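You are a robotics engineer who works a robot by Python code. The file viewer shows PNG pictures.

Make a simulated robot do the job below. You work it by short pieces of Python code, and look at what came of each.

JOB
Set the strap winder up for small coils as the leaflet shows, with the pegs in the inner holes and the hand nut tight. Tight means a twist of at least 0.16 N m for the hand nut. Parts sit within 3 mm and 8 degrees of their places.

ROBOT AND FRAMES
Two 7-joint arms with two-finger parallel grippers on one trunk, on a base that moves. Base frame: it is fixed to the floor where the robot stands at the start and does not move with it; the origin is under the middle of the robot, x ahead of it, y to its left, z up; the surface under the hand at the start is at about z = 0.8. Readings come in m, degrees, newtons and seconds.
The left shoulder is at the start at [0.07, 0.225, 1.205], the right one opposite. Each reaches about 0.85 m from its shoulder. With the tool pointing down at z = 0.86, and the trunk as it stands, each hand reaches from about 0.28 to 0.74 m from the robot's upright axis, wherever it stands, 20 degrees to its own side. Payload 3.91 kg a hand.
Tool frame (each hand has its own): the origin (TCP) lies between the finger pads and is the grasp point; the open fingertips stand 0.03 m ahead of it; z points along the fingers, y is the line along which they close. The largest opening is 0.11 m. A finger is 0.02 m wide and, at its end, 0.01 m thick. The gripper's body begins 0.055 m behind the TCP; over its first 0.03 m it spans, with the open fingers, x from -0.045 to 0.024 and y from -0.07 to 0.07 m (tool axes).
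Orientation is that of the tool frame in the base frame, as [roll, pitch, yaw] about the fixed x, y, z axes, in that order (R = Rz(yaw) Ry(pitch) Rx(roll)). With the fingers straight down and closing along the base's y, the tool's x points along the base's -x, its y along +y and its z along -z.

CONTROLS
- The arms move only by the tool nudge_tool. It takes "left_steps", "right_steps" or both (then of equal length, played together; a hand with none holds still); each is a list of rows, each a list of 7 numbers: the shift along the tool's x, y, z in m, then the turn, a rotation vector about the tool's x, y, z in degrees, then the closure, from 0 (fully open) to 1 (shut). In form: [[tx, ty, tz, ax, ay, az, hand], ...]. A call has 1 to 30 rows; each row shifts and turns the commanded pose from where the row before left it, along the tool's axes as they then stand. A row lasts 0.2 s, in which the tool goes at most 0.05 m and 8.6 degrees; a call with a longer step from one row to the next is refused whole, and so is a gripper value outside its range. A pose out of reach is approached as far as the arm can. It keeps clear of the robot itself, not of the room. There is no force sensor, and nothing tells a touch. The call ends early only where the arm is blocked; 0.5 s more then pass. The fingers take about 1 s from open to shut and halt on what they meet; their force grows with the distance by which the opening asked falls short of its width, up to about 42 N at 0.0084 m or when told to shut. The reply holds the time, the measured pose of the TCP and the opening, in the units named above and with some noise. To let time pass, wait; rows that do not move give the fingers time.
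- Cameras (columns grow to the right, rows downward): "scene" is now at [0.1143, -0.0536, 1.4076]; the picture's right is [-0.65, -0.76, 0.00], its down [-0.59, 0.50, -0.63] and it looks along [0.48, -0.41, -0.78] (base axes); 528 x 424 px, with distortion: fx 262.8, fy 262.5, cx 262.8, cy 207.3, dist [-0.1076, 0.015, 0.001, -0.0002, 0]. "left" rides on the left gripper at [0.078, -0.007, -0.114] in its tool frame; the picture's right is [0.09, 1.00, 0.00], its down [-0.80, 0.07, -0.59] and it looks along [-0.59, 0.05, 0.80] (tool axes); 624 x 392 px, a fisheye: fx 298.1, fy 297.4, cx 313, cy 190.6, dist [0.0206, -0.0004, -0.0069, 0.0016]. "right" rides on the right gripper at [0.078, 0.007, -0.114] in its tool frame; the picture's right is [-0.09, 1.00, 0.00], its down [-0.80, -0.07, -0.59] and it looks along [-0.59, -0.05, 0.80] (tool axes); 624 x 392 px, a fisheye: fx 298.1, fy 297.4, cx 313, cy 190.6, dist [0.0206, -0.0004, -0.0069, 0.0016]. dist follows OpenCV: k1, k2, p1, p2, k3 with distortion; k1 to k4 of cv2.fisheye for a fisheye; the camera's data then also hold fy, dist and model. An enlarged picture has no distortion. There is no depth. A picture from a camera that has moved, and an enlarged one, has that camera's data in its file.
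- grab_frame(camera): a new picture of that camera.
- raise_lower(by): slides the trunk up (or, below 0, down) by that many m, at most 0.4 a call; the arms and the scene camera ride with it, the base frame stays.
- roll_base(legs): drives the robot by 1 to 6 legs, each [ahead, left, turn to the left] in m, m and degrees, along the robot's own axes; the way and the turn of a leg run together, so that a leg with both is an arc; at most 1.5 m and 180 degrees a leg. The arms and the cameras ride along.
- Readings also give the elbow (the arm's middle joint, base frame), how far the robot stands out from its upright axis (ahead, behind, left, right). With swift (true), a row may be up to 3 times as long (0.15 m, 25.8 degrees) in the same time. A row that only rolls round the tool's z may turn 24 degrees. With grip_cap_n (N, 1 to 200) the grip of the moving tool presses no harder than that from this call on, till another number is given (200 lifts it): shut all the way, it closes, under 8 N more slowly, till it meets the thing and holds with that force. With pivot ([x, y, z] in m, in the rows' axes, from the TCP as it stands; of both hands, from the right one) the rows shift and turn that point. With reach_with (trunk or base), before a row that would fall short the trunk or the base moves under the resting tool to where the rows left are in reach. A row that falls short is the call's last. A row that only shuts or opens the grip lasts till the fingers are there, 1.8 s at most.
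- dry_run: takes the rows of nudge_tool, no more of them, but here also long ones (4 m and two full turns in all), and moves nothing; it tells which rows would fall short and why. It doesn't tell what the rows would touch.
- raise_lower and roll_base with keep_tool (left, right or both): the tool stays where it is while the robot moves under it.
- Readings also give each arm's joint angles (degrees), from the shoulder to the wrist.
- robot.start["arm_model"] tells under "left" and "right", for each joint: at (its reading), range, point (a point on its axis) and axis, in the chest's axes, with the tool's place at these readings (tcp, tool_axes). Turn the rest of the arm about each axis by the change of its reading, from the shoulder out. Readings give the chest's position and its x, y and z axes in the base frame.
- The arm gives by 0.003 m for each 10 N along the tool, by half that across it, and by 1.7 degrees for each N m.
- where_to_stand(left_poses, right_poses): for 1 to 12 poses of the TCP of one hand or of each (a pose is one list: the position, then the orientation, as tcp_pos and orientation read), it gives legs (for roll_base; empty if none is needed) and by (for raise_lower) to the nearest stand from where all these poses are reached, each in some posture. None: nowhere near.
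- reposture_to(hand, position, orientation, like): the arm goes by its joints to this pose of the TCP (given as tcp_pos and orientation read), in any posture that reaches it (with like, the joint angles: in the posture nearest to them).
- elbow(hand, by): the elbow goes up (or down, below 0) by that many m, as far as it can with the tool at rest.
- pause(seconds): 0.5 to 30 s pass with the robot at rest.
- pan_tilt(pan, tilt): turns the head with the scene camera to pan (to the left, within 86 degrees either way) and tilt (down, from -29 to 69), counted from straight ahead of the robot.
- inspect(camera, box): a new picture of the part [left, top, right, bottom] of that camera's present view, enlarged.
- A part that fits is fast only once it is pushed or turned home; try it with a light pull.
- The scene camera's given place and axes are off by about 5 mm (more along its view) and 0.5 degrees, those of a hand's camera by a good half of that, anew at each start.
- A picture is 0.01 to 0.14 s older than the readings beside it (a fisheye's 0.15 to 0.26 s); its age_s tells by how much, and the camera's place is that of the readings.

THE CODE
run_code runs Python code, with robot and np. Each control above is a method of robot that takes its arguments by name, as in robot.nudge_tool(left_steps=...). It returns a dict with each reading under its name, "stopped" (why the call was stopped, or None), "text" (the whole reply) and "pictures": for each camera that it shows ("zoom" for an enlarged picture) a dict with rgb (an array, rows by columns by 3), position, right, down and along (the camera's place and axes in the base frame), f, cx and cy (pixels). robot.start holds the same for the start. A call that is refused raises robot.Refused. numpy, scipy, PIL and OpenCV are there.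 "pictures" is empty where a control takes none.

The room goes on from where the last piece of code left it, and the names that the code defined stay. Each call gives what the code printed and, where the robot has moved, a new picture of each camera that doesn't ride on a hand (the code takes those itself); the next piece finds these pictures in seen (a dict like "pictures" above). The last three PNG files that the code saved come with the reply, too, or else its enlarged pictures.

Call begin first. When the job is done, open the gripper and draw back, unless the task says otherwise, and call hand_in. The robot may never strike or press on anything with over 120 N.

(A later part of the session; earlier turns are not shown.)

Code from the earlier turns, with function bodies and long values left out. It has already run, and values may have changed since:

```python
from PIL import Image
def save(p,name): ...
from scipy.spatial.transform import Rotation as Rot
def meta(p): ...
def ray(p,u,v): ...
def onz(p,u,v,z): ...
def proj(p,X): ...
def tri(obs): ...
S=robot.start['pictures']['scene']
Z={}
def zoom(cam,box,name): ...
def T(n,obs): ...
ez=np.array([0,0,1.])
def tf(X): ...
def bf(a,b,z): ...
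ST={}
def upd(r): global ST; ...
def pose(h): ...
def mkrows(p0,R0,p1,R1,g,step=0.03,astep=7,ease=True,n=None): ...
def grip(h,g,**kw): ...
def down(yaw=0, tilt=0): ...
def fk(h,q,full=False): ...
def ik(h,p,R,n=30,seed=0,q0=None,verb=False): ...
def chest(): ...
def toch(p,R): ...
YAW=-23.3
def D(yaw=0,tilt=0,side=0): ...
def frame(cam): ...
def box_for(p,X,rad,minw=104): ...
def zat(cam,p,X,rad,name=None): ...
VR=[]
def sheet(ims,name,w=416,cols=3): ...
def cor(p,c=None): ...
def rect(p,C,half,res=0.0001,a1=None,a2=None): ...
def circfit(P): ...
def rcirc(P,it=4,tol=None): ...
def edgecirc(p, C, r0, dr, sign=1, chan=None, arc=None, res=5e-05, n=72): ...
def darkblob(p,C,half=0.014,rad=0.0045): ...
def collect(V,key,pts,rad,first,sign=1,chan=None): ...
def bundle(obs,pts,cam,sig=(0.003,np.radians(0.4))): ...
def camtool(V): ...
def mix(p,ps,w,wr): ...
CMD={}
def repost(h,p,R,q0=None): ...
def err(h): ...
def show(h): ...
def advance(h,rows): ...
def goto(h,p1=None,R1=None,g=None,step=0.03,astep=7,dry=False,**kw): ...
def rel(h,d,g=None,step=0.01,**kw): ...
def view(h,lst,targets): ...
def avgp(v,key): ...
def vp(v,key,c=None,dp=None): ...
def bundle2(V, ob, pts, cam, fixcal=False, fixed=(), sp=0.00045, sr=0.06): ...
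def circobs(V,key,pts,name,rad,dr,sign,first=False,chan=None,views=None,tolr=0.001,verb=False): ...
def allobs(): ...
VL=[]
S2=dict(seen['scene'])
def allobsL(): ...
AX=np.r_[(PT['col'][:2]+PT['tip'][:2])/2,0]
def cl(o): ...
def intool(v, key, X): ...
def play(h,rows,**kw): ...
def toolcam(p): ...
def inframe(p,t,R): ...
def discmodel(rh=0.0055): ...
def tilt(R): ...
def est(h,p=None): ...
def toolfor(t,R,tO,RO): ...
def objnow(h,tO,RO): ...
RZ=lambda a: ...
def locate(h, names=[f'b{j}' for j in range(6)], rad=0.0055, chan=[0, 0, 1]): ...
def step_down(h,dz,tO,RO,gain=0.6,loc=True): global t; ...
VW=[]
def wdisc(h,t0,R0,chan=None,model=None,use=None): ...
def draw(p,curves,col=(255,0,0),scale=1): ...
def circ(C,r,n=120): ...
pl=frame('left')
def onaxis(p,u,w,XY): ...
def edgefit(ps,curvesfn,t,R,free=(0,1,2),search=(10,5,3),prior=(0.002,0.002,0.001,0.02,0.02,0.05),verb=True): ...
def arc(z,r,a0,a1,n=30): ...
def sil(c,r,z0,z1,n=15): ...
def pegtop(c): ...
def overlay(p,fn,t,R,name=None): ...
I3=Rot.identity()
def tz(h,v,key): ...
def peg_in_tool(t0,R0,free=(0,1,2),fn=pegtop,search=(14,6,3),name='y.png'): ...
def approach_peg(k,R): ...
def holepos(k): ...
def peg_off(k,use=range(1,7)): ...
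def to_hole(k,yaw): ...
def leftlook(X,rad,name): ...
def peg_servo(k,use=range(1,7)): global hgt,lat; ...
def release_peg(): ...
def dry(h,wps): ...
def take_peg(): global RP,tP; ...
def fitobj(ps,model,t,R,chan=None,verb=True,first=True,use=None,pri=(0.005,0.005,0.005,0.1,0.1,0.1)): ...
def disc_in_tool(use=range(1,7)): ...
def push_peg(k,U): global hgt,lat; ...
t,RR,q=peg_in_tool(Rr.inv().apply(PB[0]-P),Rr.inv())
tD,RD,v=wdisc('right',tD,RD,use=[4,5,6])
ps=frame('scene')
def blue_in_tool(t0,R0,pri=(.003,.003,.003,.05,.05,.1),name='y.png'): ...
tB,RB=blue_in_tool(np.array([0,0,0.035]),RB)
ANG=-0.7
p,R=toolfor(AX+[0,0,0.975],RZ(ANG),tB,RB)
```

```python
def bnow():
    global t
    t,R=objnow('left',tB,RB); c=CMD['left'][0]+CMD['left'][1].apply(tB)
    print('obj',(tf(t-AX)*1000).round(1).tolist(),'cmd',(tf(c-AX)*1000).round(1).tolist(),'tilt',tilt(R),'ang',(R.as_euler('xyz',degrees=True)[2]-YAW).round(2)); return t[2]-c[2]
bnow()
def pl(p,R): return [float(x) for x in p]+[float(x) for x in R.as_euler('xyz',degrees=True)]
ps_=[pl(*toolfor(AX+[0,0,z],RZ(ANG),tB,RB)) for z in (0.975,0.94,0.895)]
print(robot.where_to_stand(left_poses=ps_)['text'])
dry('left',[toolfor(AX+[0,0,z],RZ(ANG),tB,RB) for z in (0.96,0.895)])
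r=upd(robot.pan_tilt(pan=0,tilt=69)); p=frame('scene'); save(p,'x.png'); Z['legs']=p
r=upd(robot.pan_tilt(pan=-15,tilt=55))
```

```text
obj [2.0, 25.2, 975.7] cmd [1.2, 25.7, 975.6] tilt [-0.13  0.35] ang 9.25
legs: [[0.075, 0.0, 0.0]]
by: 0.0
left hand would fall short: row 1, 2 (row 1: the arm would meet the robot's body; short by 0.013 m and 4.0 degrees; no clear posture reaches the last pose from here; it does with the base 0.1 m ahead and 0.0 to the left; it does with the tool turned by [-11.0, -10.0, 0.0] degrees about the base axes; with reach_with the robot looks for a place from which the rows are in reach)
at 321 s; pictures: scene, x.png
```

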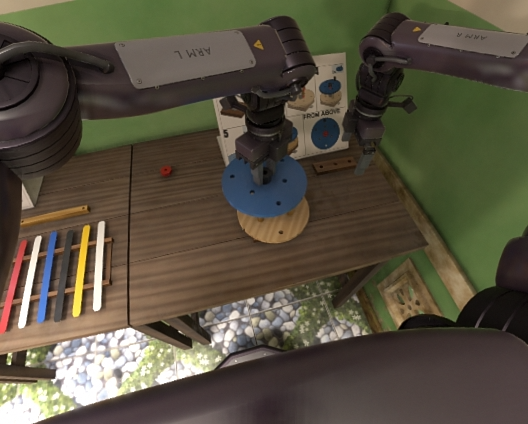

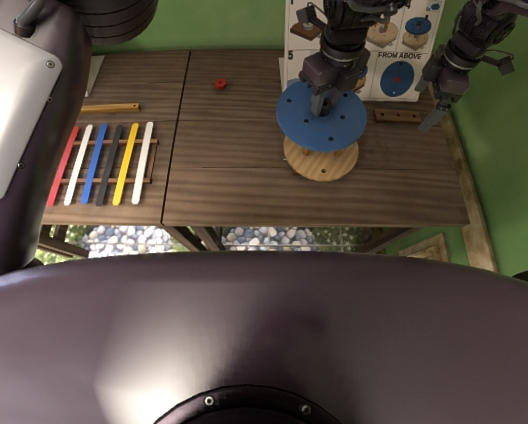

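```python
for nm,pp,uv in [('leg foot L',Z['w2'],(246,278)),('leg foot L2',Z['w2'],(229,275)),('leg foot L',S,(203,347)),('leg foot R',S,(328,305)),('S2 leg',S2,(203,343)),('S2 legR',S2,(337,305)),('skirting',S2,(398,350))]:
    print(nm,tf(onz(pp,*uv,0.0)).round(3))
p=Z['legs']
for uv in [(163,223),(470,223),(192,50)]: print('table',tf(onz(p,*uv,0.8)).round(3))
# wall: top of the green band, seen from two places
save(VR[5]['full'],'x.png'); save(VL[4]['full'],'y.png')
```

```text
leg foot L [0.449 0.207 0.   ]
leg foot L2 [0.444 0.3   0.   ]
leg foot L [0.452 0.204 0.   ]
leg foot R [ 0.465 -0.475  0.   ]
S2 leg [0.459 0.224 0.   ]
S2 legR [ 0.468 -0.482  0.   ]
skirting [ 0.176 -0.692  0.   ]
table [0.403 0.247 0.8  ]
table [ 0.41  -0.532  0.8  ]
table [1.023 0.253 0.8  ]
at 321 s; pictures: x.png, y.png
```

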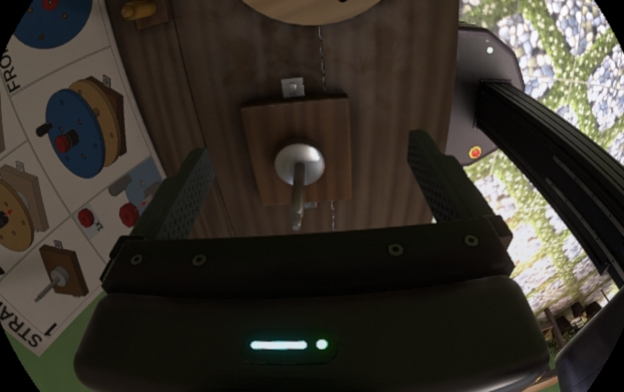

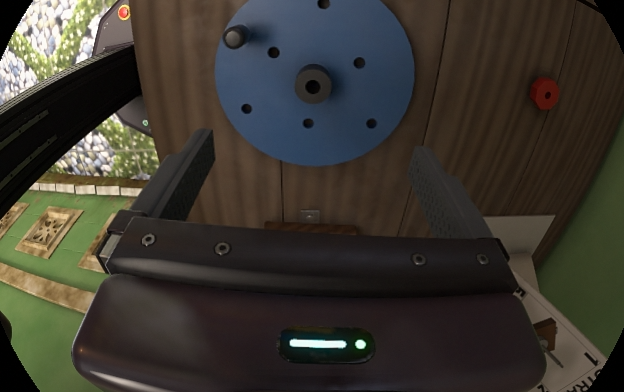

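```python
a,b=vp(VR[5],'full'),vp(VR[4],'full'); c=vp(VL[4],'full')
X,e=tri([(a,489,50),(b,1117-624,86),(c,146,124)]); print('lamp',tf(X),e)
X2,e=tri([(a,475,153),(b,1102-624,184),(c,124,12)]); print('button',tf(X2),e)
for uv in [(463,26),(485,27),(500,33),(515,50),(523,80),(492,152),(480,163),(465,167),(447,165)]: print((tf(onz(a,*uv,X[2]-0.02))-[0.099,0,0]).round(3))
sheet([VR[4]['full']['rgb'],VR[3]['full']['rgb'],VL[5]['full']['rgb']],'x.png',624,2)
```

```text
lamp [ 0.03233373 -0.18829564  0.26757294] [array([ 0.3, -0.4]), array([-0. ,  0.4]), array([ 0.3, -0.1])]
button [0.0149002  0.18730698 0.25982849] [array([ 1.3, -0.9]), array([-1.8,  0.6]), array([-0.6, -0.1])]
[ 0.023 -0.254  0.248]
[-0.056 -0.257  0.248]
[-0.115 -0.244  0.248]
[-0.183 -0.193  0.248]
[-0.238 -0.09   0.248]
[-0.163  0.197  0.248]
[-0.12   0.244  0.248]
[-0.056  0.258  0.248]
[0.023 0.244 0.248]
at 321 s; pictures: x.png
```

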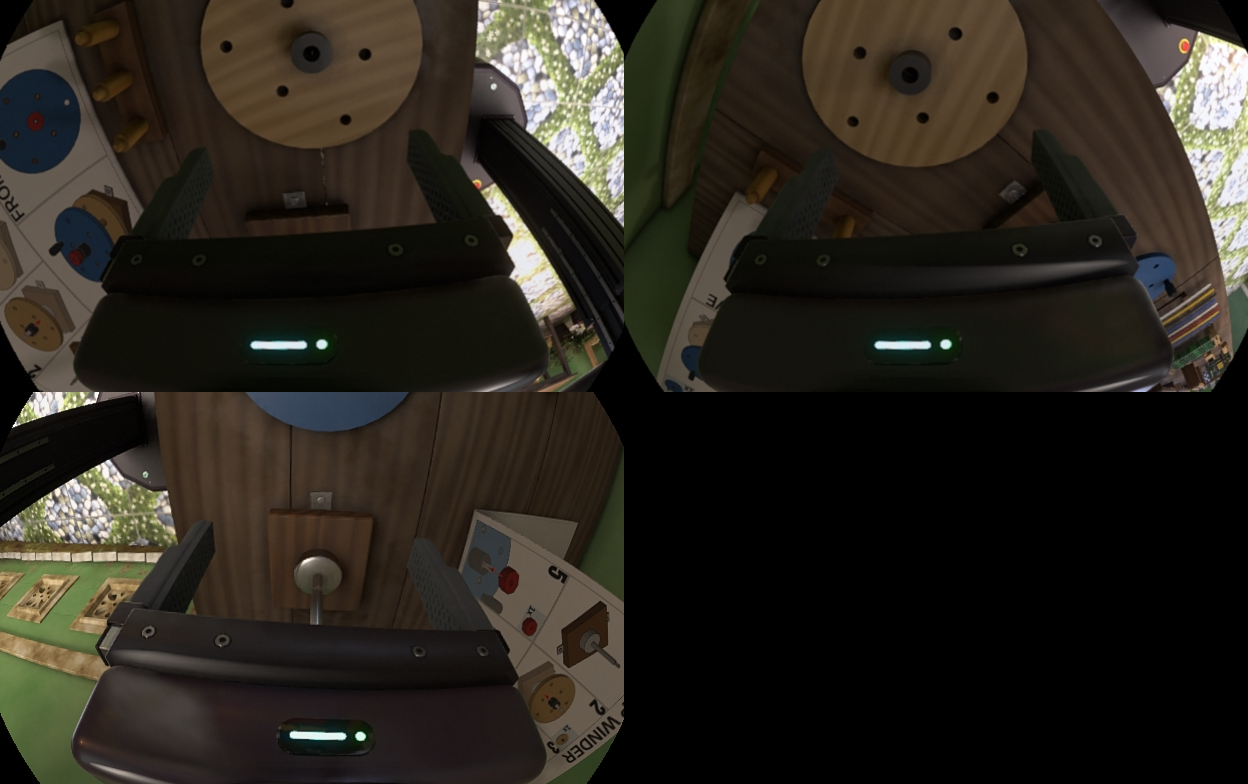

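```python
r=upd(robot.roll_base(legs=[[0.05,-0.04,0],[0,0,-15]],keep_tool='both')); print(r['text'])
show('left'); show('right'); print(tf(ST['right_elbow']))
r=upd(robot.pan_tilt(pan=3,tilt=55))
bnow()
dry('left',[toolfor(AX+[0,0,z],RZ(ANG),tB,RB) for z in (0.975,0.895)])
```

```text
clock: 325.6
left_tcp_pos: [0.4994, -0.3565, 1.0102]
left_orientation: [179.8, 0.0, 8.2]
left_opening: 0.029
left_joint angles: [113.6, 15.6, -108.4, 98.4, -74.7, 20.3, 37.9]
left_elbow: [0.569, -0.0766, 1.3357]
right_tcp_pos: [0.4411, -0.5962, 0.9809]
right_orientation: [179.6, 0.1, -123.7]
right_opening: 0.1096
right_joint angles: [115.6, 28.9, -127.0, 84.2, -68.4, 24.5, 48.6]
right_elbow: [0.1563, -0.5705, 1.3321]
trunk travel left (down, up): [-0.718, 0.222]
robot x, y, heading: [0.124, -0.0934, -37.4]
stands out: [0.629, 0.265, 0.352, 0.438]
chest position: [0.1278, -0.0999, 1.223]
chest axes: [[0.7905, -0.6124, -0.005], [0.6125, 0.7905, 0.0007], [0.0036, -0.0036, 1.0]]
head pan, tilt: [-15.1, 55.1]
left cmd tf [ 0.6    -0.1279  1.0103] read-cmd mm [-0.3 -2.  -0.1] deg [ 0.18  0.47 -0.3 ] open 0.029 q [114, 16, -108, 98, -75, 20, 38] out 0.438
right cmd tf [ 0.64 -0.37  0.98] read-cmd mm [ 1.  -3.1  0.9] deg [ 0.17  0.38 -0.4 ] open 0.1096 q [116, 29, -127, 84, -68, 24, 49] out 0.438
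[ 0.36921188 -0.4621499   1.3321    ]
obj [0.8, 23.2, 975.6] cmd [1.2, 25.7, 975.6] tilt [0.2  0.01] ang 9.02
every row is in reach
at 327 s; pictures: scene
```

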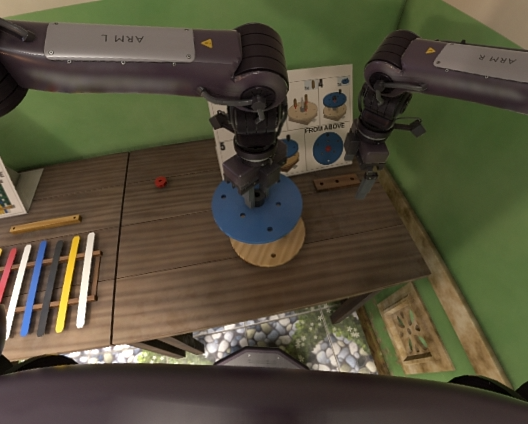

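```python
repost('right',bf(0.64,-0.37,0.98),D(80))
goto('right',bf(0.57,-0.345,0.93),D(70,25)); show('right'); print(tf(ST['right_elbow']))
tt,RR,v=wdisc('right',tD,RD,use=[4,5,6]); save(v['full'],'x.png'); save(v['z']['d'],'y.png')
q=vp(v,'d')
for k in range(3):
    tp,Rp=edgefit([q],pegtop,holepos(k),I3,search=(6,3,2),free=(0,1,2)); print(k,(tf(tp-holepos(k))*1000).round(2))
```

```text
right cmd tf [ 0.57  -0.345  0.93 ] read-cmd mm [-1.3 -0.1 -0.5] deg [0.03 0.38 0.27] open 0.1096 q [105, 57, -119, 105, -52, 18, 56] out 0.545
[ 0.27074211 -0.54952492  1.2609    ]
used [4, 5, 6] rms mm 0.0
disc [-6.000e-01 -5.000e-01  8.504e+02] tilt [ 0.08 -0.06] ang -0.83
  edgefit n 53 med px 0.06 dx mm [-0.11  0.59 -0.05] deg [0. 0. 0.]
0 [-0.33  0.5  -0.05]
  edgefit n 44 med px 0.28 dx mm [-0.6   0.1  -0.15] deg [0. 0. 0.]
1 [-0.59 -0.15 -0.15]
  edgefit n 123 med px 0.26 dx mm [-0.63  0.26  0.12] deg [0. 0. 0.]
2 [-0.68 -0.01  0.12]
at 330 s; pictures: scene, x.png, y.png
```

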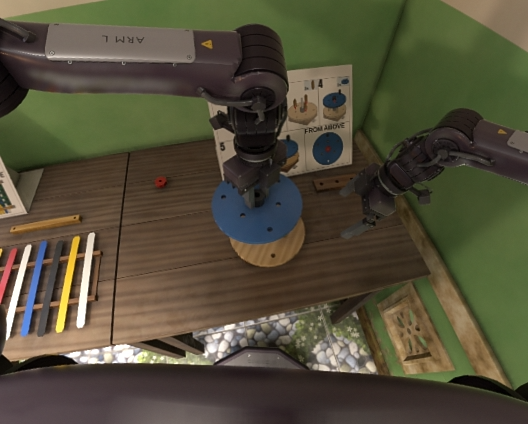

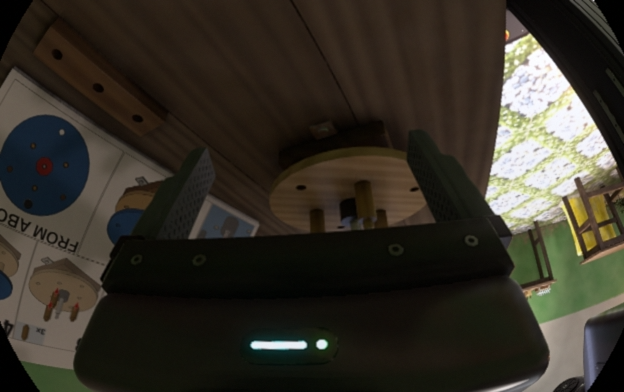

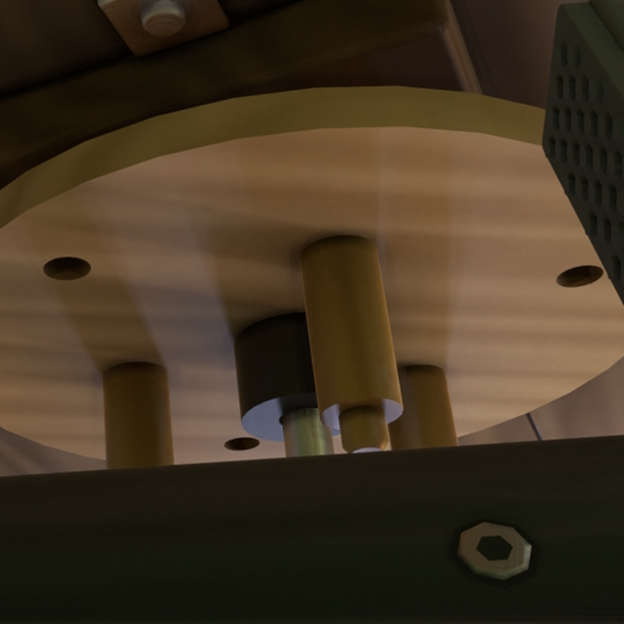

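```python
goto('right',bf(0.66,-0.38,0.98),D(80)); print(tf(ST['right_elbow']))
ANG=-0.8
p,R=toolfor(AX+[0,0,0.975],RZ(ANG),tB,RB); goto('left',p,R,step=0.015); repost('left',p,R)
p,R=toolfor(AX+[0,0,0.956],RZ(ANG),tB,RB); goto('left',p,R,step=0.008)
tB,RB=blue_in_tool(tB,RB); bnow(); show('left')
def bstep(dz,gain=0.6):
    rel('left',np.r_[-gain*(t-AX)[:2],-dz],step=0.003); upd(robot.pause(seconds=0.5)); return bnow()
bstep(0.003); bstep(0.002)
ps=frame('scene'); ps['cam']='scene'; zs=zat('scene',ps,AX+[0,0,0.90],0.12,'x')
```

```text
[ 0.3783514  -0.45505629  1.3157    ]
used [0, 1, 2, 4, 6] rms mm 0.006
blue in tool [-0.45 -0.12 34.7 ] [0.21 0.15] 22.46
obj [1.1, 0.2, 956.3] cmd [-0.0, -0.0, 956.0] tilt [-0.11 -0.14] ang -0.72
left cmd tf [ 0.599  -0.1538  0.9907] read-cmd mm [1.  0.9 0.9] deg [ 0.16 -0.1   0.02] open 0.029 q [114, 10, -113, 94, -70, 21, 30] out 0.428
obj [-0.3, 0.1, 952.9] cmd [-0.7, -0.1, 953.0] tilt [-0.11 -0.23] ang -0.78
obj [0.6, -0.2, 949.5] cmd [-0.5, -0.2, 951.0] tilt [-0.1  -0.17] ang -0.79
at 339 s; pictures: scene, y.png, x.png
```

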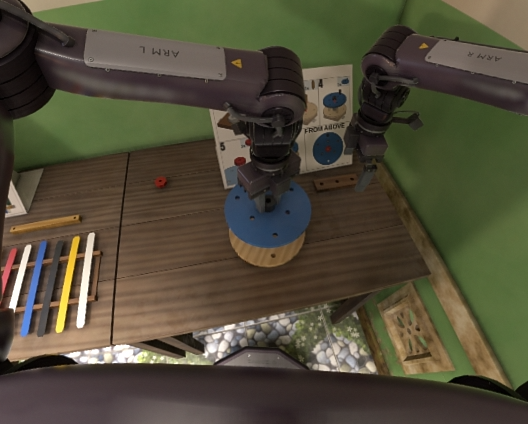

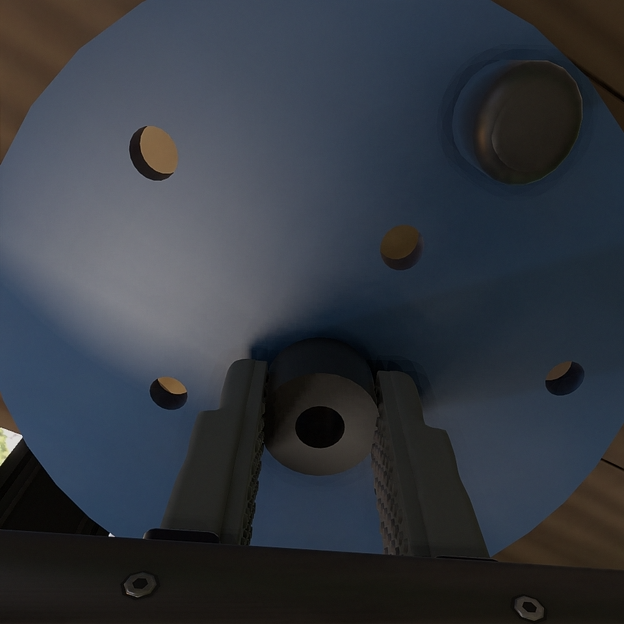

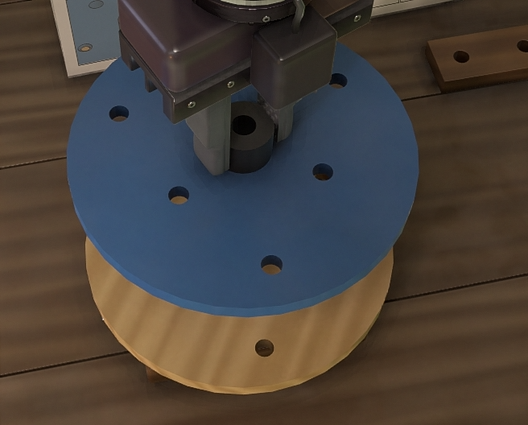

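```python
for dz in [0.004,0.006,0.006,0.004,0.004,0.006,0.008]:
    if bstep(dz,0.4)>0.002: print('stall?'); break
tB2,RB2=blue_in_tool(tB,RB)
ps=frame('scene'); ps['cam']='scene'; zs=zat('scene',ps,AX+[0,0,0.89],0.10,'x')
```

```text
obj [0.0, -0.5, 946.1] cmd [-0.7, -0.2, 947.0] tilt [-0.13 -0.1 ] ang -0.75
obj [-1.3, -0.4, 941.2] cmd [-0.7, 0.0, 941.0] tilt [-0.11 -0.13] ang -0.83
obj [0.6, -0.6, 934.9] cmd [-0.2, 0.2, 935.0] tilt [-0.08 -0.16] ang -0.78
obj [0.1, -0.6, 930.8] cmd [-0.5, 0.4, 931.0] tilt [-0.   -0.16] ang -0.76
obj [-0.3, -0.5, 925.4] cmd [-0.5, 0.7, 927.0] tilt [ 0.07 -0.14] ang -0.77
obj [-1.8, -0.3, 920.5] cmd [-0.4, 0.9, 921.0] tilt [ 0.11 -0.07] ang -0.77
obj [-0.2, -0.4, 913.8] cmd [0.3, 1.0, 913.0] tilt [ 0.16 -0.26] ang -0.8
used [0, 1, 4, 6] rms mm 0.003
blue in tool [-0.45 -0.1  34.74] [0.16 0.15] 22.47
at 352 s; pictures: scene, y.png, x.png
```

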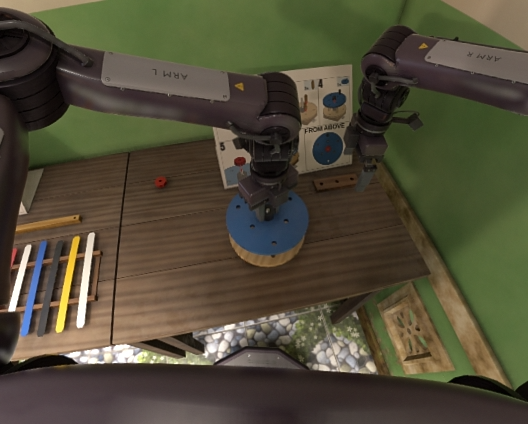

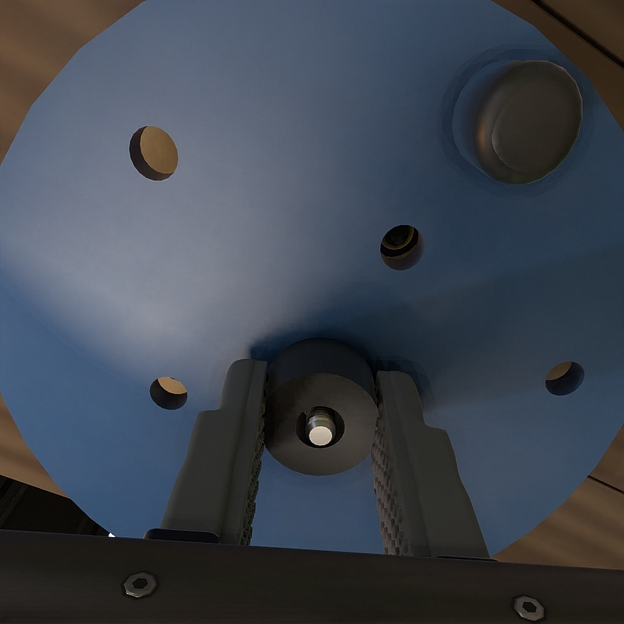

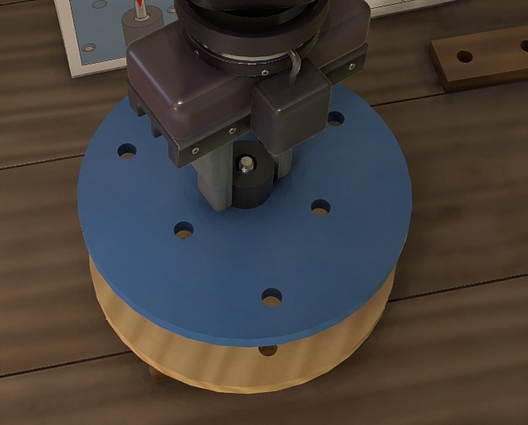

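```python
for dz in [0.003,0.003,0.003,0.003,0.002]:
    if bstep(dz,0.2)>0.002: print('stall?'); break
tB2,RB2=blue_in_tool(tB,RB)
ps=frame('scene'); ps['cam']='scene'; zs=zat('scene',ps,AX+[0,0,0.89],0.08,'x')
```

```text
obj [-0.8, 0.3, 910.0] cmd [0.4, 1.0, 910.0] tilt [ 0.17 -0.3 ] ang -0.86
obj [0.1, -0.5, 907.5] cmd [0.5, 1.0, 907.0] tilt [ 0.1  -0.25] ang -0.85
obj [-0.1, -0.1, 903.6] cmd [0.5, 1.1, 904.0] tilt [ 0.09 -0.21] ang -0.81
obj [-0.3, -0.3, 900.2] cmd [0.5, 1.1, 901.0] tilt [ 0.05 -0.24] ang -0.77
obj [0.2, 0.3, 899.0] cmd [0.6, 1.2, 899.0] tilt [ 0.06 -0.1 ] ang -0.8
used [1, 2, 4, 6] rms mm 0.005
blue in tool [-0.43 -0.11 34.71] [0.15 0.16] 22.48
at 360 s; pictures: scene, y.png, x.png
```

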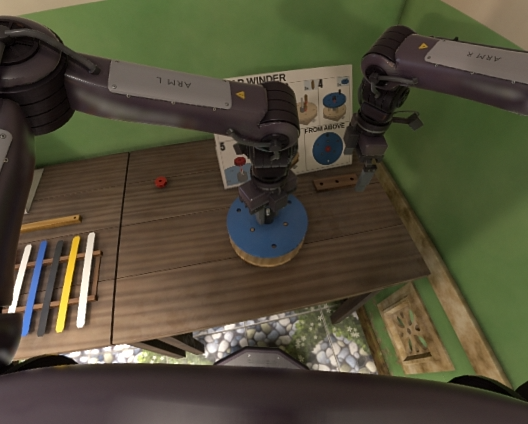

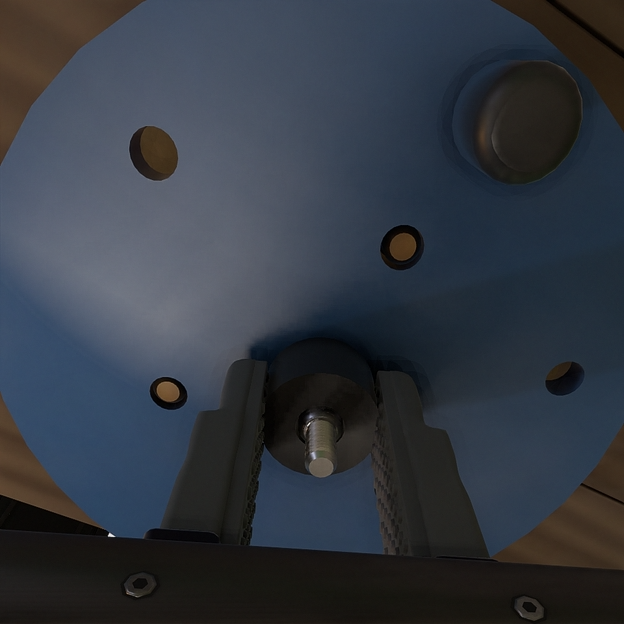

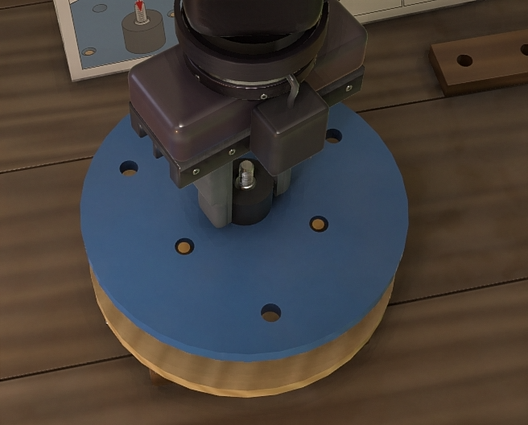

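```python
bstep(0.0015,0); bstep(0.001,0)
rel('left',[0,0,0.002]); grip('left',cl(0.055)); upd(robot.pause(seconds=0.5))
rel('left',[0,0,0.08],step=0.02)
goto('left',bf(0.60,-0.14,1.02),D(-80),g=0.0)
tBd,RBd,v=wdisc('left',AX+[0,0,0.90],RZ(ANG),chan=[0,0,1],use=[4,5,6]); save(v['full'],'x.png'); save(v['z']['d'],'y.png')
```

```text
obj [0.2, 0.2, 899.0] cmd [0.6, 1.2, 897.5] tilt [ 0.06 -0.09] ang -0.8
obj [0.3, 0.2, 899.0] cmd [0.6, 1.2, 896.5] tilt [ 0.06 -0.09] ang -0.79
used [4, 5, 6] rms mm 0.0
disc [-3.000e-01 -1.300e+00  9.009e+02] tilt [0.1  0.01] ang -0.85
at 369 s; pictures: scene, x.png, y.png
```

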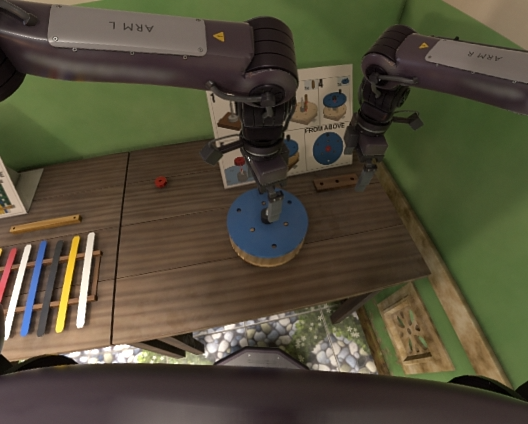

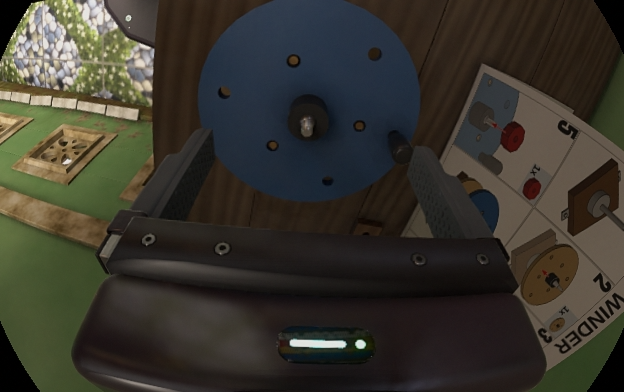

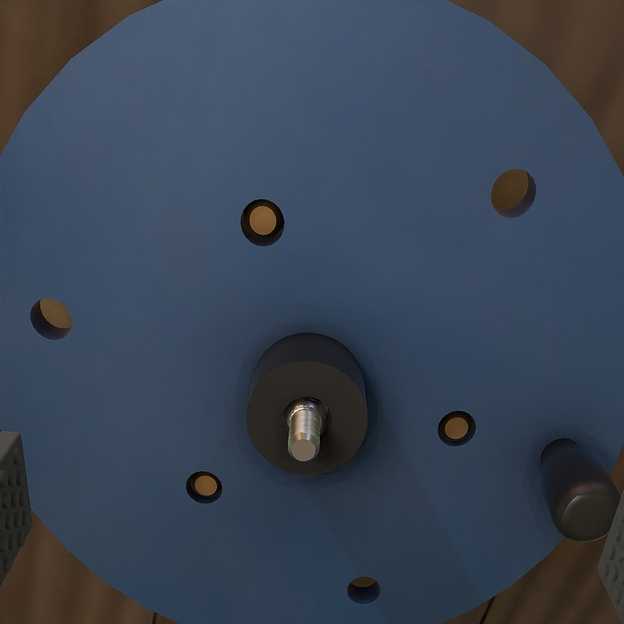

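```python
X,e=tri([(vp(VL[8],'nut'),(970-832)*1.5,(652-416)*1.5),(vp(VL[4],'full'),548,95),(vp(VL[6],'full'),369*1.5,(612-522)*1.5)]); print(tf(X),e); NUT=X
goto('left',bf(0.66,0.06,1.02),D(-50)); 
goto('left',bf(0.76,0.13,0.94),D(-20,10),g=cl(0.06)); show('left')
VN=[]; v=view('left',VN,{'n':(NUT,0.03)}); 
dry('left',[(np.r_[NUT[:2],0.90],D(-20)),(np.r_[NUT[:2],0.832],D(-20)),(np.r_[NUT[:2],0.90],D(-20))])
save(v['z']['n'],'x.png')
```

```text
[0.84141735 0.12412968 0.82189281] [array([ 7. , -1.3]), array([-1.5,  0.2]), array([0.5, 1.3])]
left cmd tf [0.76 0.13 0.94] read-cmd mm [ 0.4 -0.9 -0. ] deg [0.03 0.09 0.1 ] open 0.06 q [112, 52, -126, 93, -63, 7, 125] out 0.426
every row is in reach
at 375 s; pictures: scene, x.png
```

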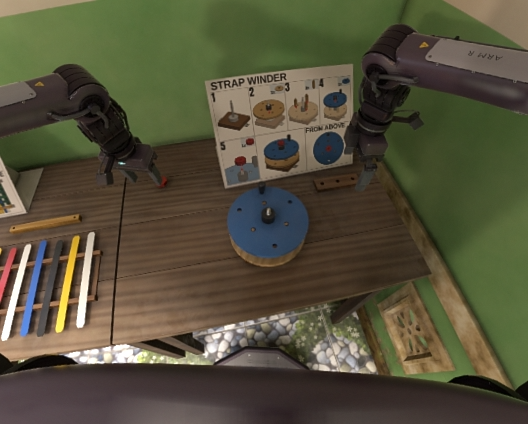

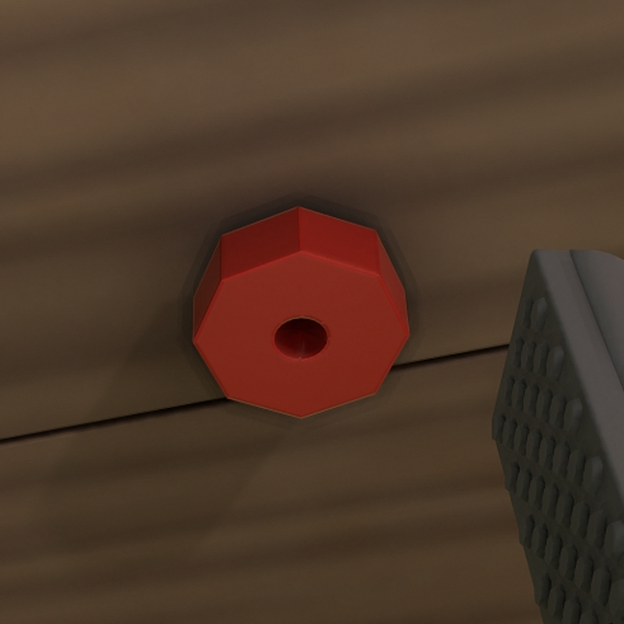

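```python
q1=vp(VN[0],'n')
X,e=tri([(q1,301,338),(vp(VL[8],'nut'),(970-832)*1.5,(652-416)*1.5),(vp(VL[4],'full'),548,95),(vp(VL[6],'full'),369*1.5,(612-522)*1.5)]); print(tf(X),e)
goto('left',np.r_[NUT[:2],0.885],D(-45)); show('left')
v=view('left',VN,{'n':(NUT,0.025)}); q2=vp(v,'n'); save(v['z']['n'],'x.png')
for z in (0.812,0.814,0.816,0.82):
    P=np.array([onz(q1,*uv,z) for uv in [(302,251),(381,277),(410,333),(378,392),(302,417),(227,397),(193,338),(222,278)]]); c=P.mean(0); d=tf((P-c).T.T[0]); print(z,tf(c).round(4),np.linalg.norm(P-c,axis=1).mean().round(4),np.degrees(np.arctan2(d[1],d[0])),onaxis(q1,299,207,P[0])[0][2].round(4))
```

```text
[0.84157466 0.12381427 0.82228243] [array([ 4.1, -8.1]), array([5.1, 0.9]), array([-1.3,  0.6]), array([0.6, 1.6])]
left cmd tf [0.8414 0.1241 0.885 ] read-cmd mm [ 2.  -0.4  0.9] deg [-0.   0.   0.1] open 0.06 q [94, 27, -124, 47, -68, 24, 83] out 0.426
0.812 [0.8514 0.1215 0.812 ] 0.0184 167.8299005339697 0.7999
0.814 [0.8498 0.1218 0.814 ] 0.0183 167.8299005339698 0.802
0.816 [0.8481 0.1221 0.816 ] 0.0181 167.82990053396966 0.8041
0.82 [0.8448 0.1226 0.82  ] 0.0178 167.82990053396966 0.8083
at 378 s; pictures: scene, x.png
```

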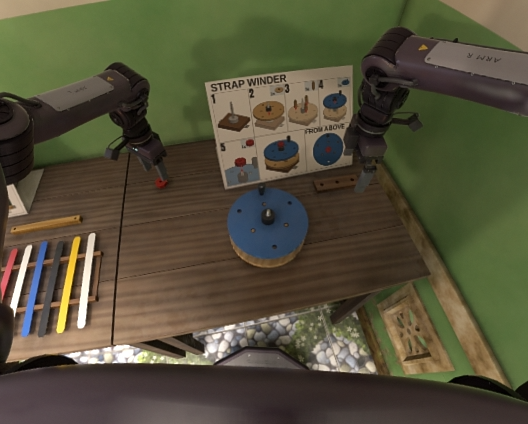

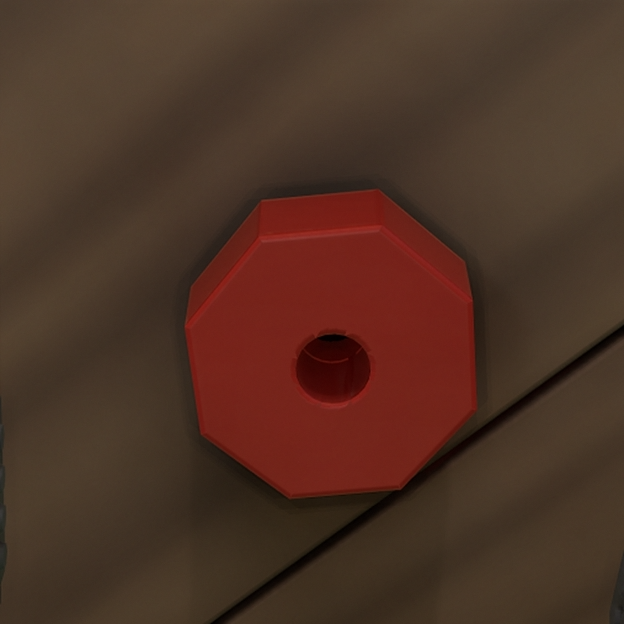

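```python
X,e=tri([(q1,301,338),(q2,333,368),(vp(VL[8],'nut'),(970-832)*1.5,(652-416)*1.5)]); print(tf(X),e)
NR,NH=0.0183,0.012
def nutfn(c):
    # origin: centre of the top face; corners at 22.5+45k
    an=np.radians(22.5+45*np.arange(9)); V=np.c_[NR*np.cos(an),NR*np.sin(an),0*an]; out=[arc(0,0.0044,0,350,30)]
    s=np.linspace(.12,.88,8)[:,None]
    for k in range(8):
        n=(V[k]+V[k+1])/2; front=(c-n)@n>0
        L=V[k]*(1-s)+V[k+1]*s
        out.append(L-[0,0,NH] if front else L)
        if front: out.append(L)
    return out
tN,RN=edgefit([q1,q2,vp(VL[8],'nut')],nutfn,bf(0.851,0.1215,0.8125),RZ(167.8-22.5),free=(0,1,2,5),search=(12,6,3),prior=(.002,.002,.002,.02,.02,.1))
print(tf(tN),RN.as_euler('xyz',degrees=True)[2]-YAW)
sheet([overlay(q,nutfn,tN,RN) for q in (q1,q2)],'x.png',624,2)
```

```text
[0.84730462 0.12236554 0.81706687] [array([ 1.8, -0.6]), array([-0.3, -0. ]), array([-1.5,  0.3])]
  edgefit n 374 med px 0.59 dx mm [-2.83  1.95  4.18] deg [0.   0.   0.47]
[0.84762702 0.12216666 0.81667886] 145.7687724488195
at 378 s; pictures: x.png
```

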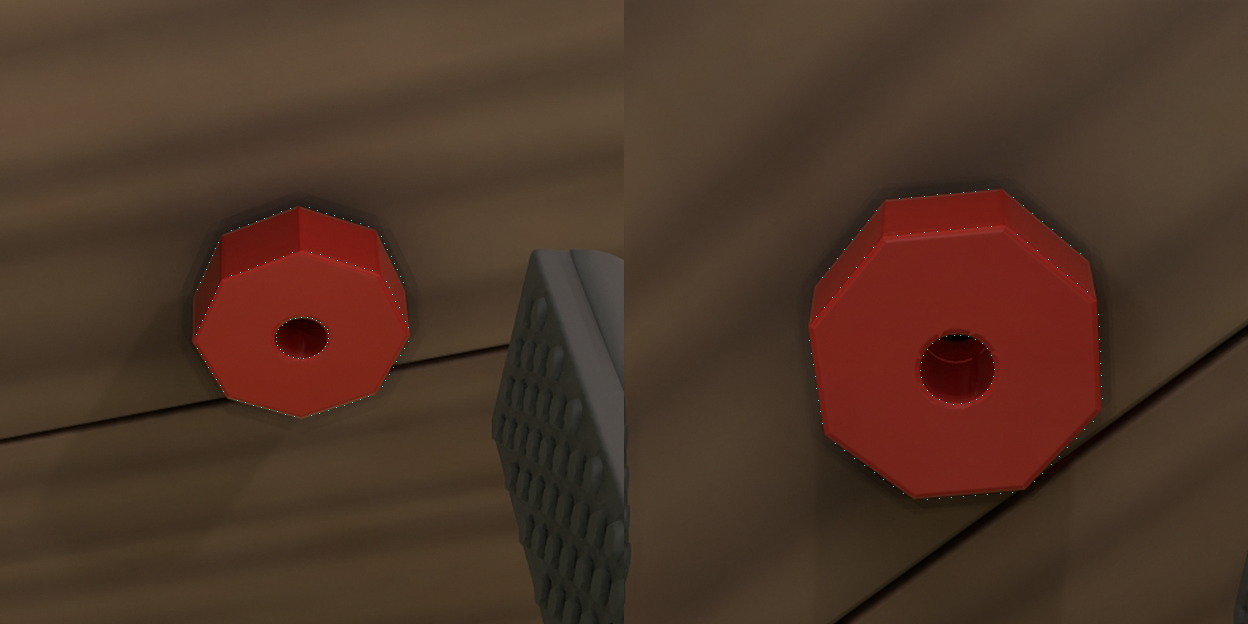

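```python
NR=0.018
tN,RN=edgefit([q1,q2,vp(VL[8],'nut')],nutfn,tN,RN,free=(0,1,2,5),search=(4,3),prior=(.002,.002,.002,.02,.02,.1)); print(tf(tN))
yN=RN.as_euler('xyz',degrees=True)[2]-YAW-180; RN=RZ(yN)
def nut_in_tool(t0,R0,free=(0,1,2,5),name='y.png',search=(14,6,3),fn=None):
    upd(robot.pause(seconds=0.5)); fn=fn or nutfn
    p=frame('left'); p['cam']='left'; pt=toolcam(p)
    z=zat('left',pt,t0+R0.apply([0,0,-0.004]),0.026); q=toolcam(z)
    t,R=edgefit([q],fn,t0,R0,free=free,search=search,prior=(.002,.002,.002,.03,.03,.1),verb=False); overlay(q,fn,t,R,name); print('nut in tool',(t*1000).round(2),tilt(R),R.as_euler('xyz',degrees=True)[2].round(2)); return t,R
goto('left',np.r_[tN[:2],0.86],D(yN),step=0.01); upd(robot.pause(seconds=0.5)); show('left')
P,R=est('left'); tn,Rn=nut_in_tool(R.inv().apply(tN-P),R.inv()*RN)
rel('left',R.apply(tn-[0,0,0.0175]),step=0.006); upd(robot.pause(seconds=0.5)); show('left')
P,R=est('left'); tn,Rn=nut_in_tool(R.inv().apply(tN-P),R.inv()*RN); print(P)
```

```text
edgefit n 374 med px 0.67 dx mm [-0.22  0.24  0.34] deg [ 0.    0.   -0.01]
[0.84732639 0.12229828 0.81702265]
left cmd tf [0.8473 0.1223 0.86  ] read-cmd mm [0.8 0.5 0.6] deg [-0.2  -0.11 -0.25] open 0.06 q [90, 24, -122, 40, -67, 24, 90] out 0.426
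nut in tool [ 2.27  0.12 41.5 ] [-0.19 -0.04] 179.69
left cmd tf [0.8456 0.1236 0.836 ] read-cmd mm [ 2.  -0.5  0.5] deg [-0.2  -0.11 -0.25] open 0.06 q [86, 23, -122, 37, -65, 24, 90] out 0.426
nut in tool [ 0.03 -0.26 17.78] [-0.15 -0.05] 179.71
[ 0.82676507 -0.22262431  0.83606346]
at 383 s; pictures: scene, y.png
```

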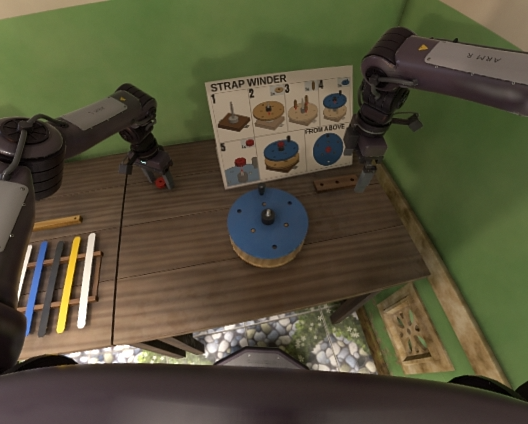

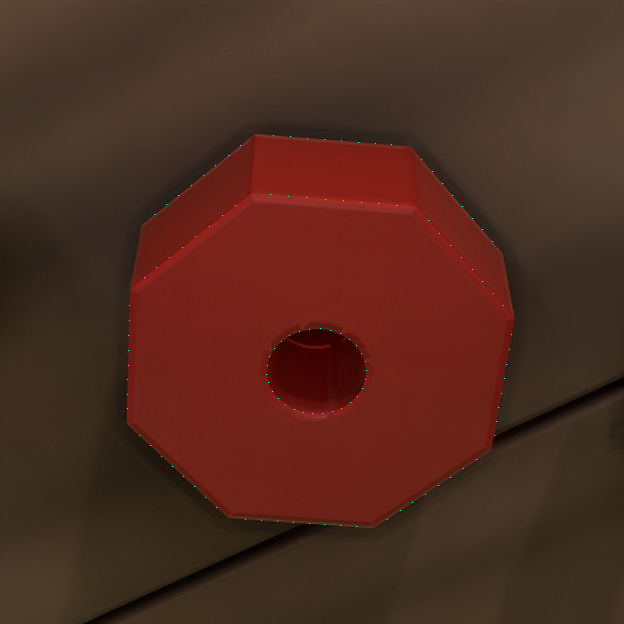

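```python
rel('left',[0,0,-0.0015]); grip('left',1.0,grip_cap_n=25); upd(robot.pause(seconds=0.5)); show('left')
rel('left',[0,0,0.04],step=0.008); show('left')
tn,Rn=nut_in_tool(tn-[0,0,0.0015],Rn,free=(0,1,2,3,4,5))
goto('left',bf(0.74,0.08,0.97),D(yN)); show('left')
goto('left',bf(0.61,-0.03,1.0),D(yN)); show('left')
ps=frame('scene'); ps['cam']='scene'; zs=zat('scene',ps,CMD['left'][0]-[0,0,0.02],0.04,'x')
```

```text
left cmd tf [0.8456 0.1236 0.8345] read-cmd mm [0.7 0.  0.4] deg [-0.25  0.17 -0.25] open 0.0324 q [86, 23, -122, 36, -65, 24, 90] out 0.426
left cmd tf [0.8456 0.1236 0.8745] read-cmd mm [ 1.2 -0.4  0.9] deg [-0.25  0.17 -0.25] open 0.0324 q [91, 26, -121, 42, -69, 23, 90] out 0.426
nut in tool [-6.300e-01  1.000e-02  1.671e+01] [-0.5  -0.07] 179.88
left cmd tf [0.74 0.08 0.97] read-cmd mm [-2.   0.3 -0.2] deg [-0.25  0.17 -0.15] open 0.0324 q [112, 41, -121, 87, -74, 17, 114] out 0.426
left cmd tf [ 0.61 -0.03  1.  ] read-cmd mm [-0.7 -1.7  0.6] deg [-0.17  0.11 -0.25] open 0.0324 q [118, 32, -116, 111, -72, 18, 146] out 0.426
at 394 s; pictures: scene, y.png, x.png
```

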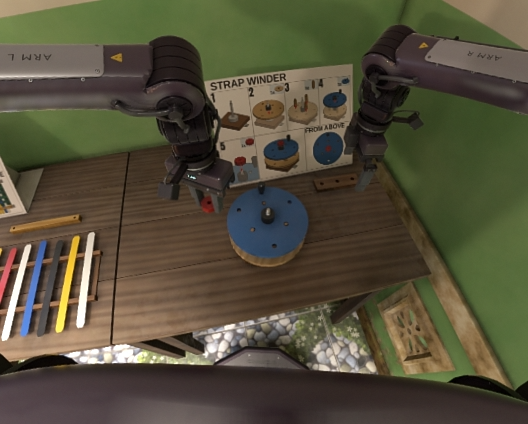

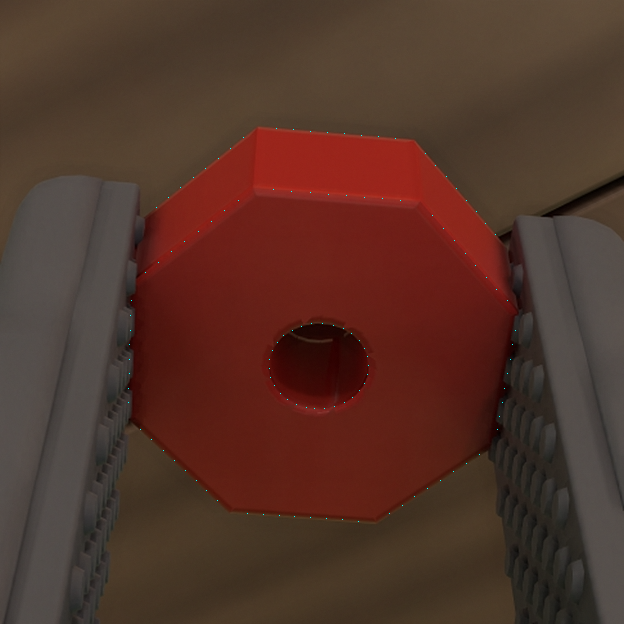

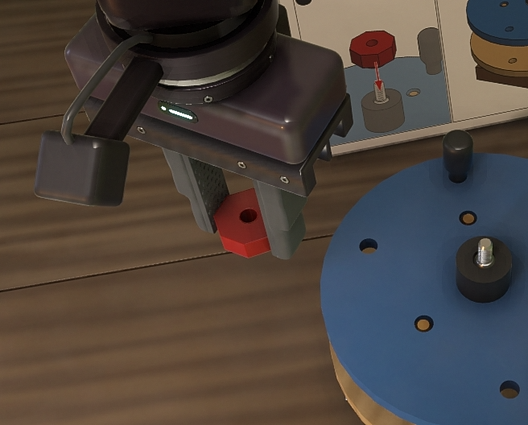

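```python
u=np.array([np.cos(np.radians(100)),np.sin(np.radians(100))]); a,b=tf(AX)[:2]-0.16*u
goto('right',bf(a+0.01,b-0.03,0.96),D(100,20)); print(tf(ST['right_elbow']))
goto('right',bf(a,b,0.925),D(100,52)); show('right'); print(tf(ST['right_elbow']))
Y0=-25.0
def nut_tool(ztop,yaw): 
    R=D(yaw); return AX+[0,0,ztop]-R.apply(tn),R
p,R=nut_tool(0.985,Y0); goto('left',p,R,step=0.02); repost('left',p,R)
p,R=nut_tool(0.965,Y0); goto('left',p,R,step=0.008); show('left')
def side(name='x',z=0.94,rad=0.025):
    p=frame('right'); p['cam']='right'; zz=zat('right',cor(p),AX+[0,0,z],rad); Z[name]=zz; Image.fromarray(zz['rgb'][::-1,::-1]).save(name+'.png'); return zz
upd(robot.pause(seconds=0.5)); zz=side(); p=frame('left'); save(p,'y.png')
```

```text
[ 0.36151789 -0.48473513  1.2937    ]
right cmd tf [ 0.6265 -0.3115  0.925 ] read-cmd mm [-0.1 -1.2  0.4] deg [-0.04  0.24  0.32] open 0.1096 q [92, 36, -117, 67, -52, 62, 18] out 0.465
[ 0.36858737 -0.49508271  1.2233    ]
left cmd tf [ 0.5982 -0.1536  0.9817] read-cmd mm [-0.9  0.   0.2] deg [0.04 0.09 0.2 ] open 0.0324 q [112, 10, -112, 94, -71, 20, 163] out 0.467
at 403 s; pictures: scene, x.png, y.png
```

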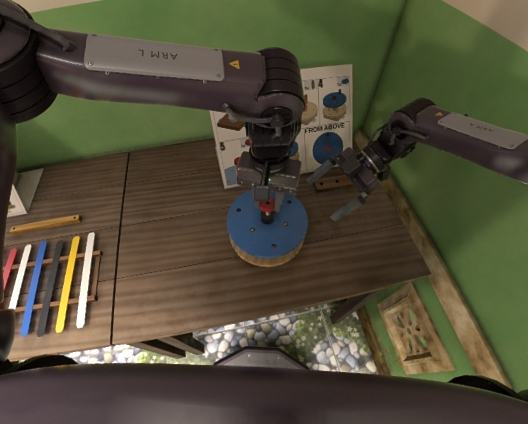

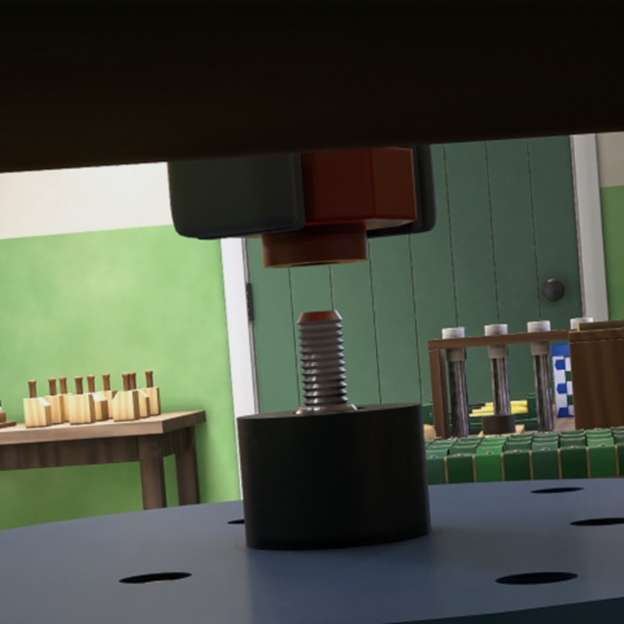

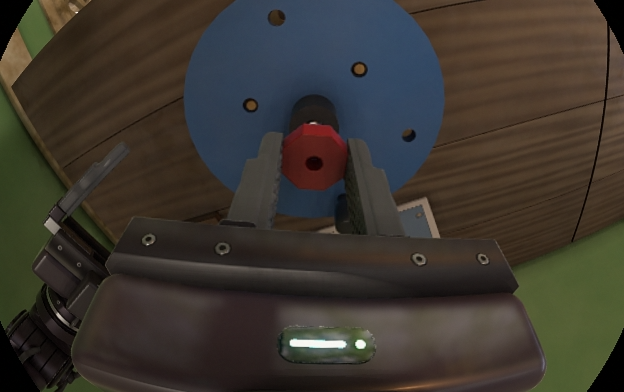

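```python
q=vp(VW[-1],'d'); Xt,e=onaxis(q,303,451,AX); print(Xt,e)
qq=inframe(q,tBd,RBd)
et=edgecirc(qq,RBd.inv().apply(onz(q,303,451,tBd[2]+0.039)-tBd),0.003,0.001,-1); print('tip in disc frame',et)
eh=edgecirc(qq,np.array([0,0,0.022]),0.016,0.0015,0,arc=(-100,100)); print(eh)
def tipfn(c):
    return sil(c,0.0039,-0.012,-0.003)+sil(c,0.0158,-0.037,-0.020)
def bossfn(c):
    a=np.degrees(np.arctan2(c[1],c[0])); return sil(c,0.009,0.0008,0.0045,8)+[arc(0,0.009,a-70,a+70)]
def sidefit(z0,name='x',verb=True):
    zz=side(name); q=cor(zz); d=AX-q['position']; d[2]=0; d/=np.linalg.norm(d); n=np.cross(ez,d)
    Rq=Rot.from_matrix(np.stack([d,n,ez],1)); qq=inframe(q,AX,Rq)
    tb,_=edgefit([qq],bossfn,np.array([0,0,z0]),I3,free=(1,2),search=(14,6,3),verb=False)
    im=overlay(qq,bossfn,tb,I3); Image.fromarray(im[::-1,::-1]).save(name+'.png')
    return tb,qq,n
tb,qq,nS=sidefit(0.947); print(tb)
for nm,uv in dict(tipL=(303,312),tipR=(334,310),shL=(297,413),shR=(355,408),thL=(300,360),thR=(345,358),hubL=(238,417),hubR=(421,404)).items():
    r=ray(qq,623-uv[0],623-uv[1]); X=qq['position']-r*qq['position'][0]/r[0]; print(nm,X.round(4))
P,R=est('left'); td,Rd=blue_in_tool(R.inv().apply(tBd-P),R.inv()*RBd,pri=(.002,.002,.002,.004,.004,.1))
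```

```text
[ 0.48793869 -0.37793586  0.94384647] 0.0011291029561041823
tip in disc frame (array([-0.00048827, -0.00054981,  0.0389987 ]), np.float64(0.0029870496431848386), np.float64(0.7083333333333334), np.float64(3.221385690365288e-05))
(array([-2.11097813e-06, -8.94177598e-06,  2.20000000e-02]), np.float64(0.015912765648658497), np.float64(0.7083333333333334), np.float64(4.143918574297801e-05))
[ 0.00000000e+00 -5.69493807e-04  9.47780141e-01]
tipL [0.     0.0023 0.9402]
tipR [ 0.     -0.0031  0.9402]
shL [0.     0.0047 0.923 ]
shR [ 0.     -0.0054  0.9231]
thL [0.     0.0034 0.9321]
thR [ 0.     -0.0043  0.9318]
hubL [0.     0.0148 0.9231]
hubR [ 0.     -0.0167  0.9229]
used [2, 3, 4, 5] rms mm 0.002
blue in tool [-0.89  0.16 81.75] [ 0.03 -0.11] 155.9
at 403 s; pictures: scene, x.png, y.png
```

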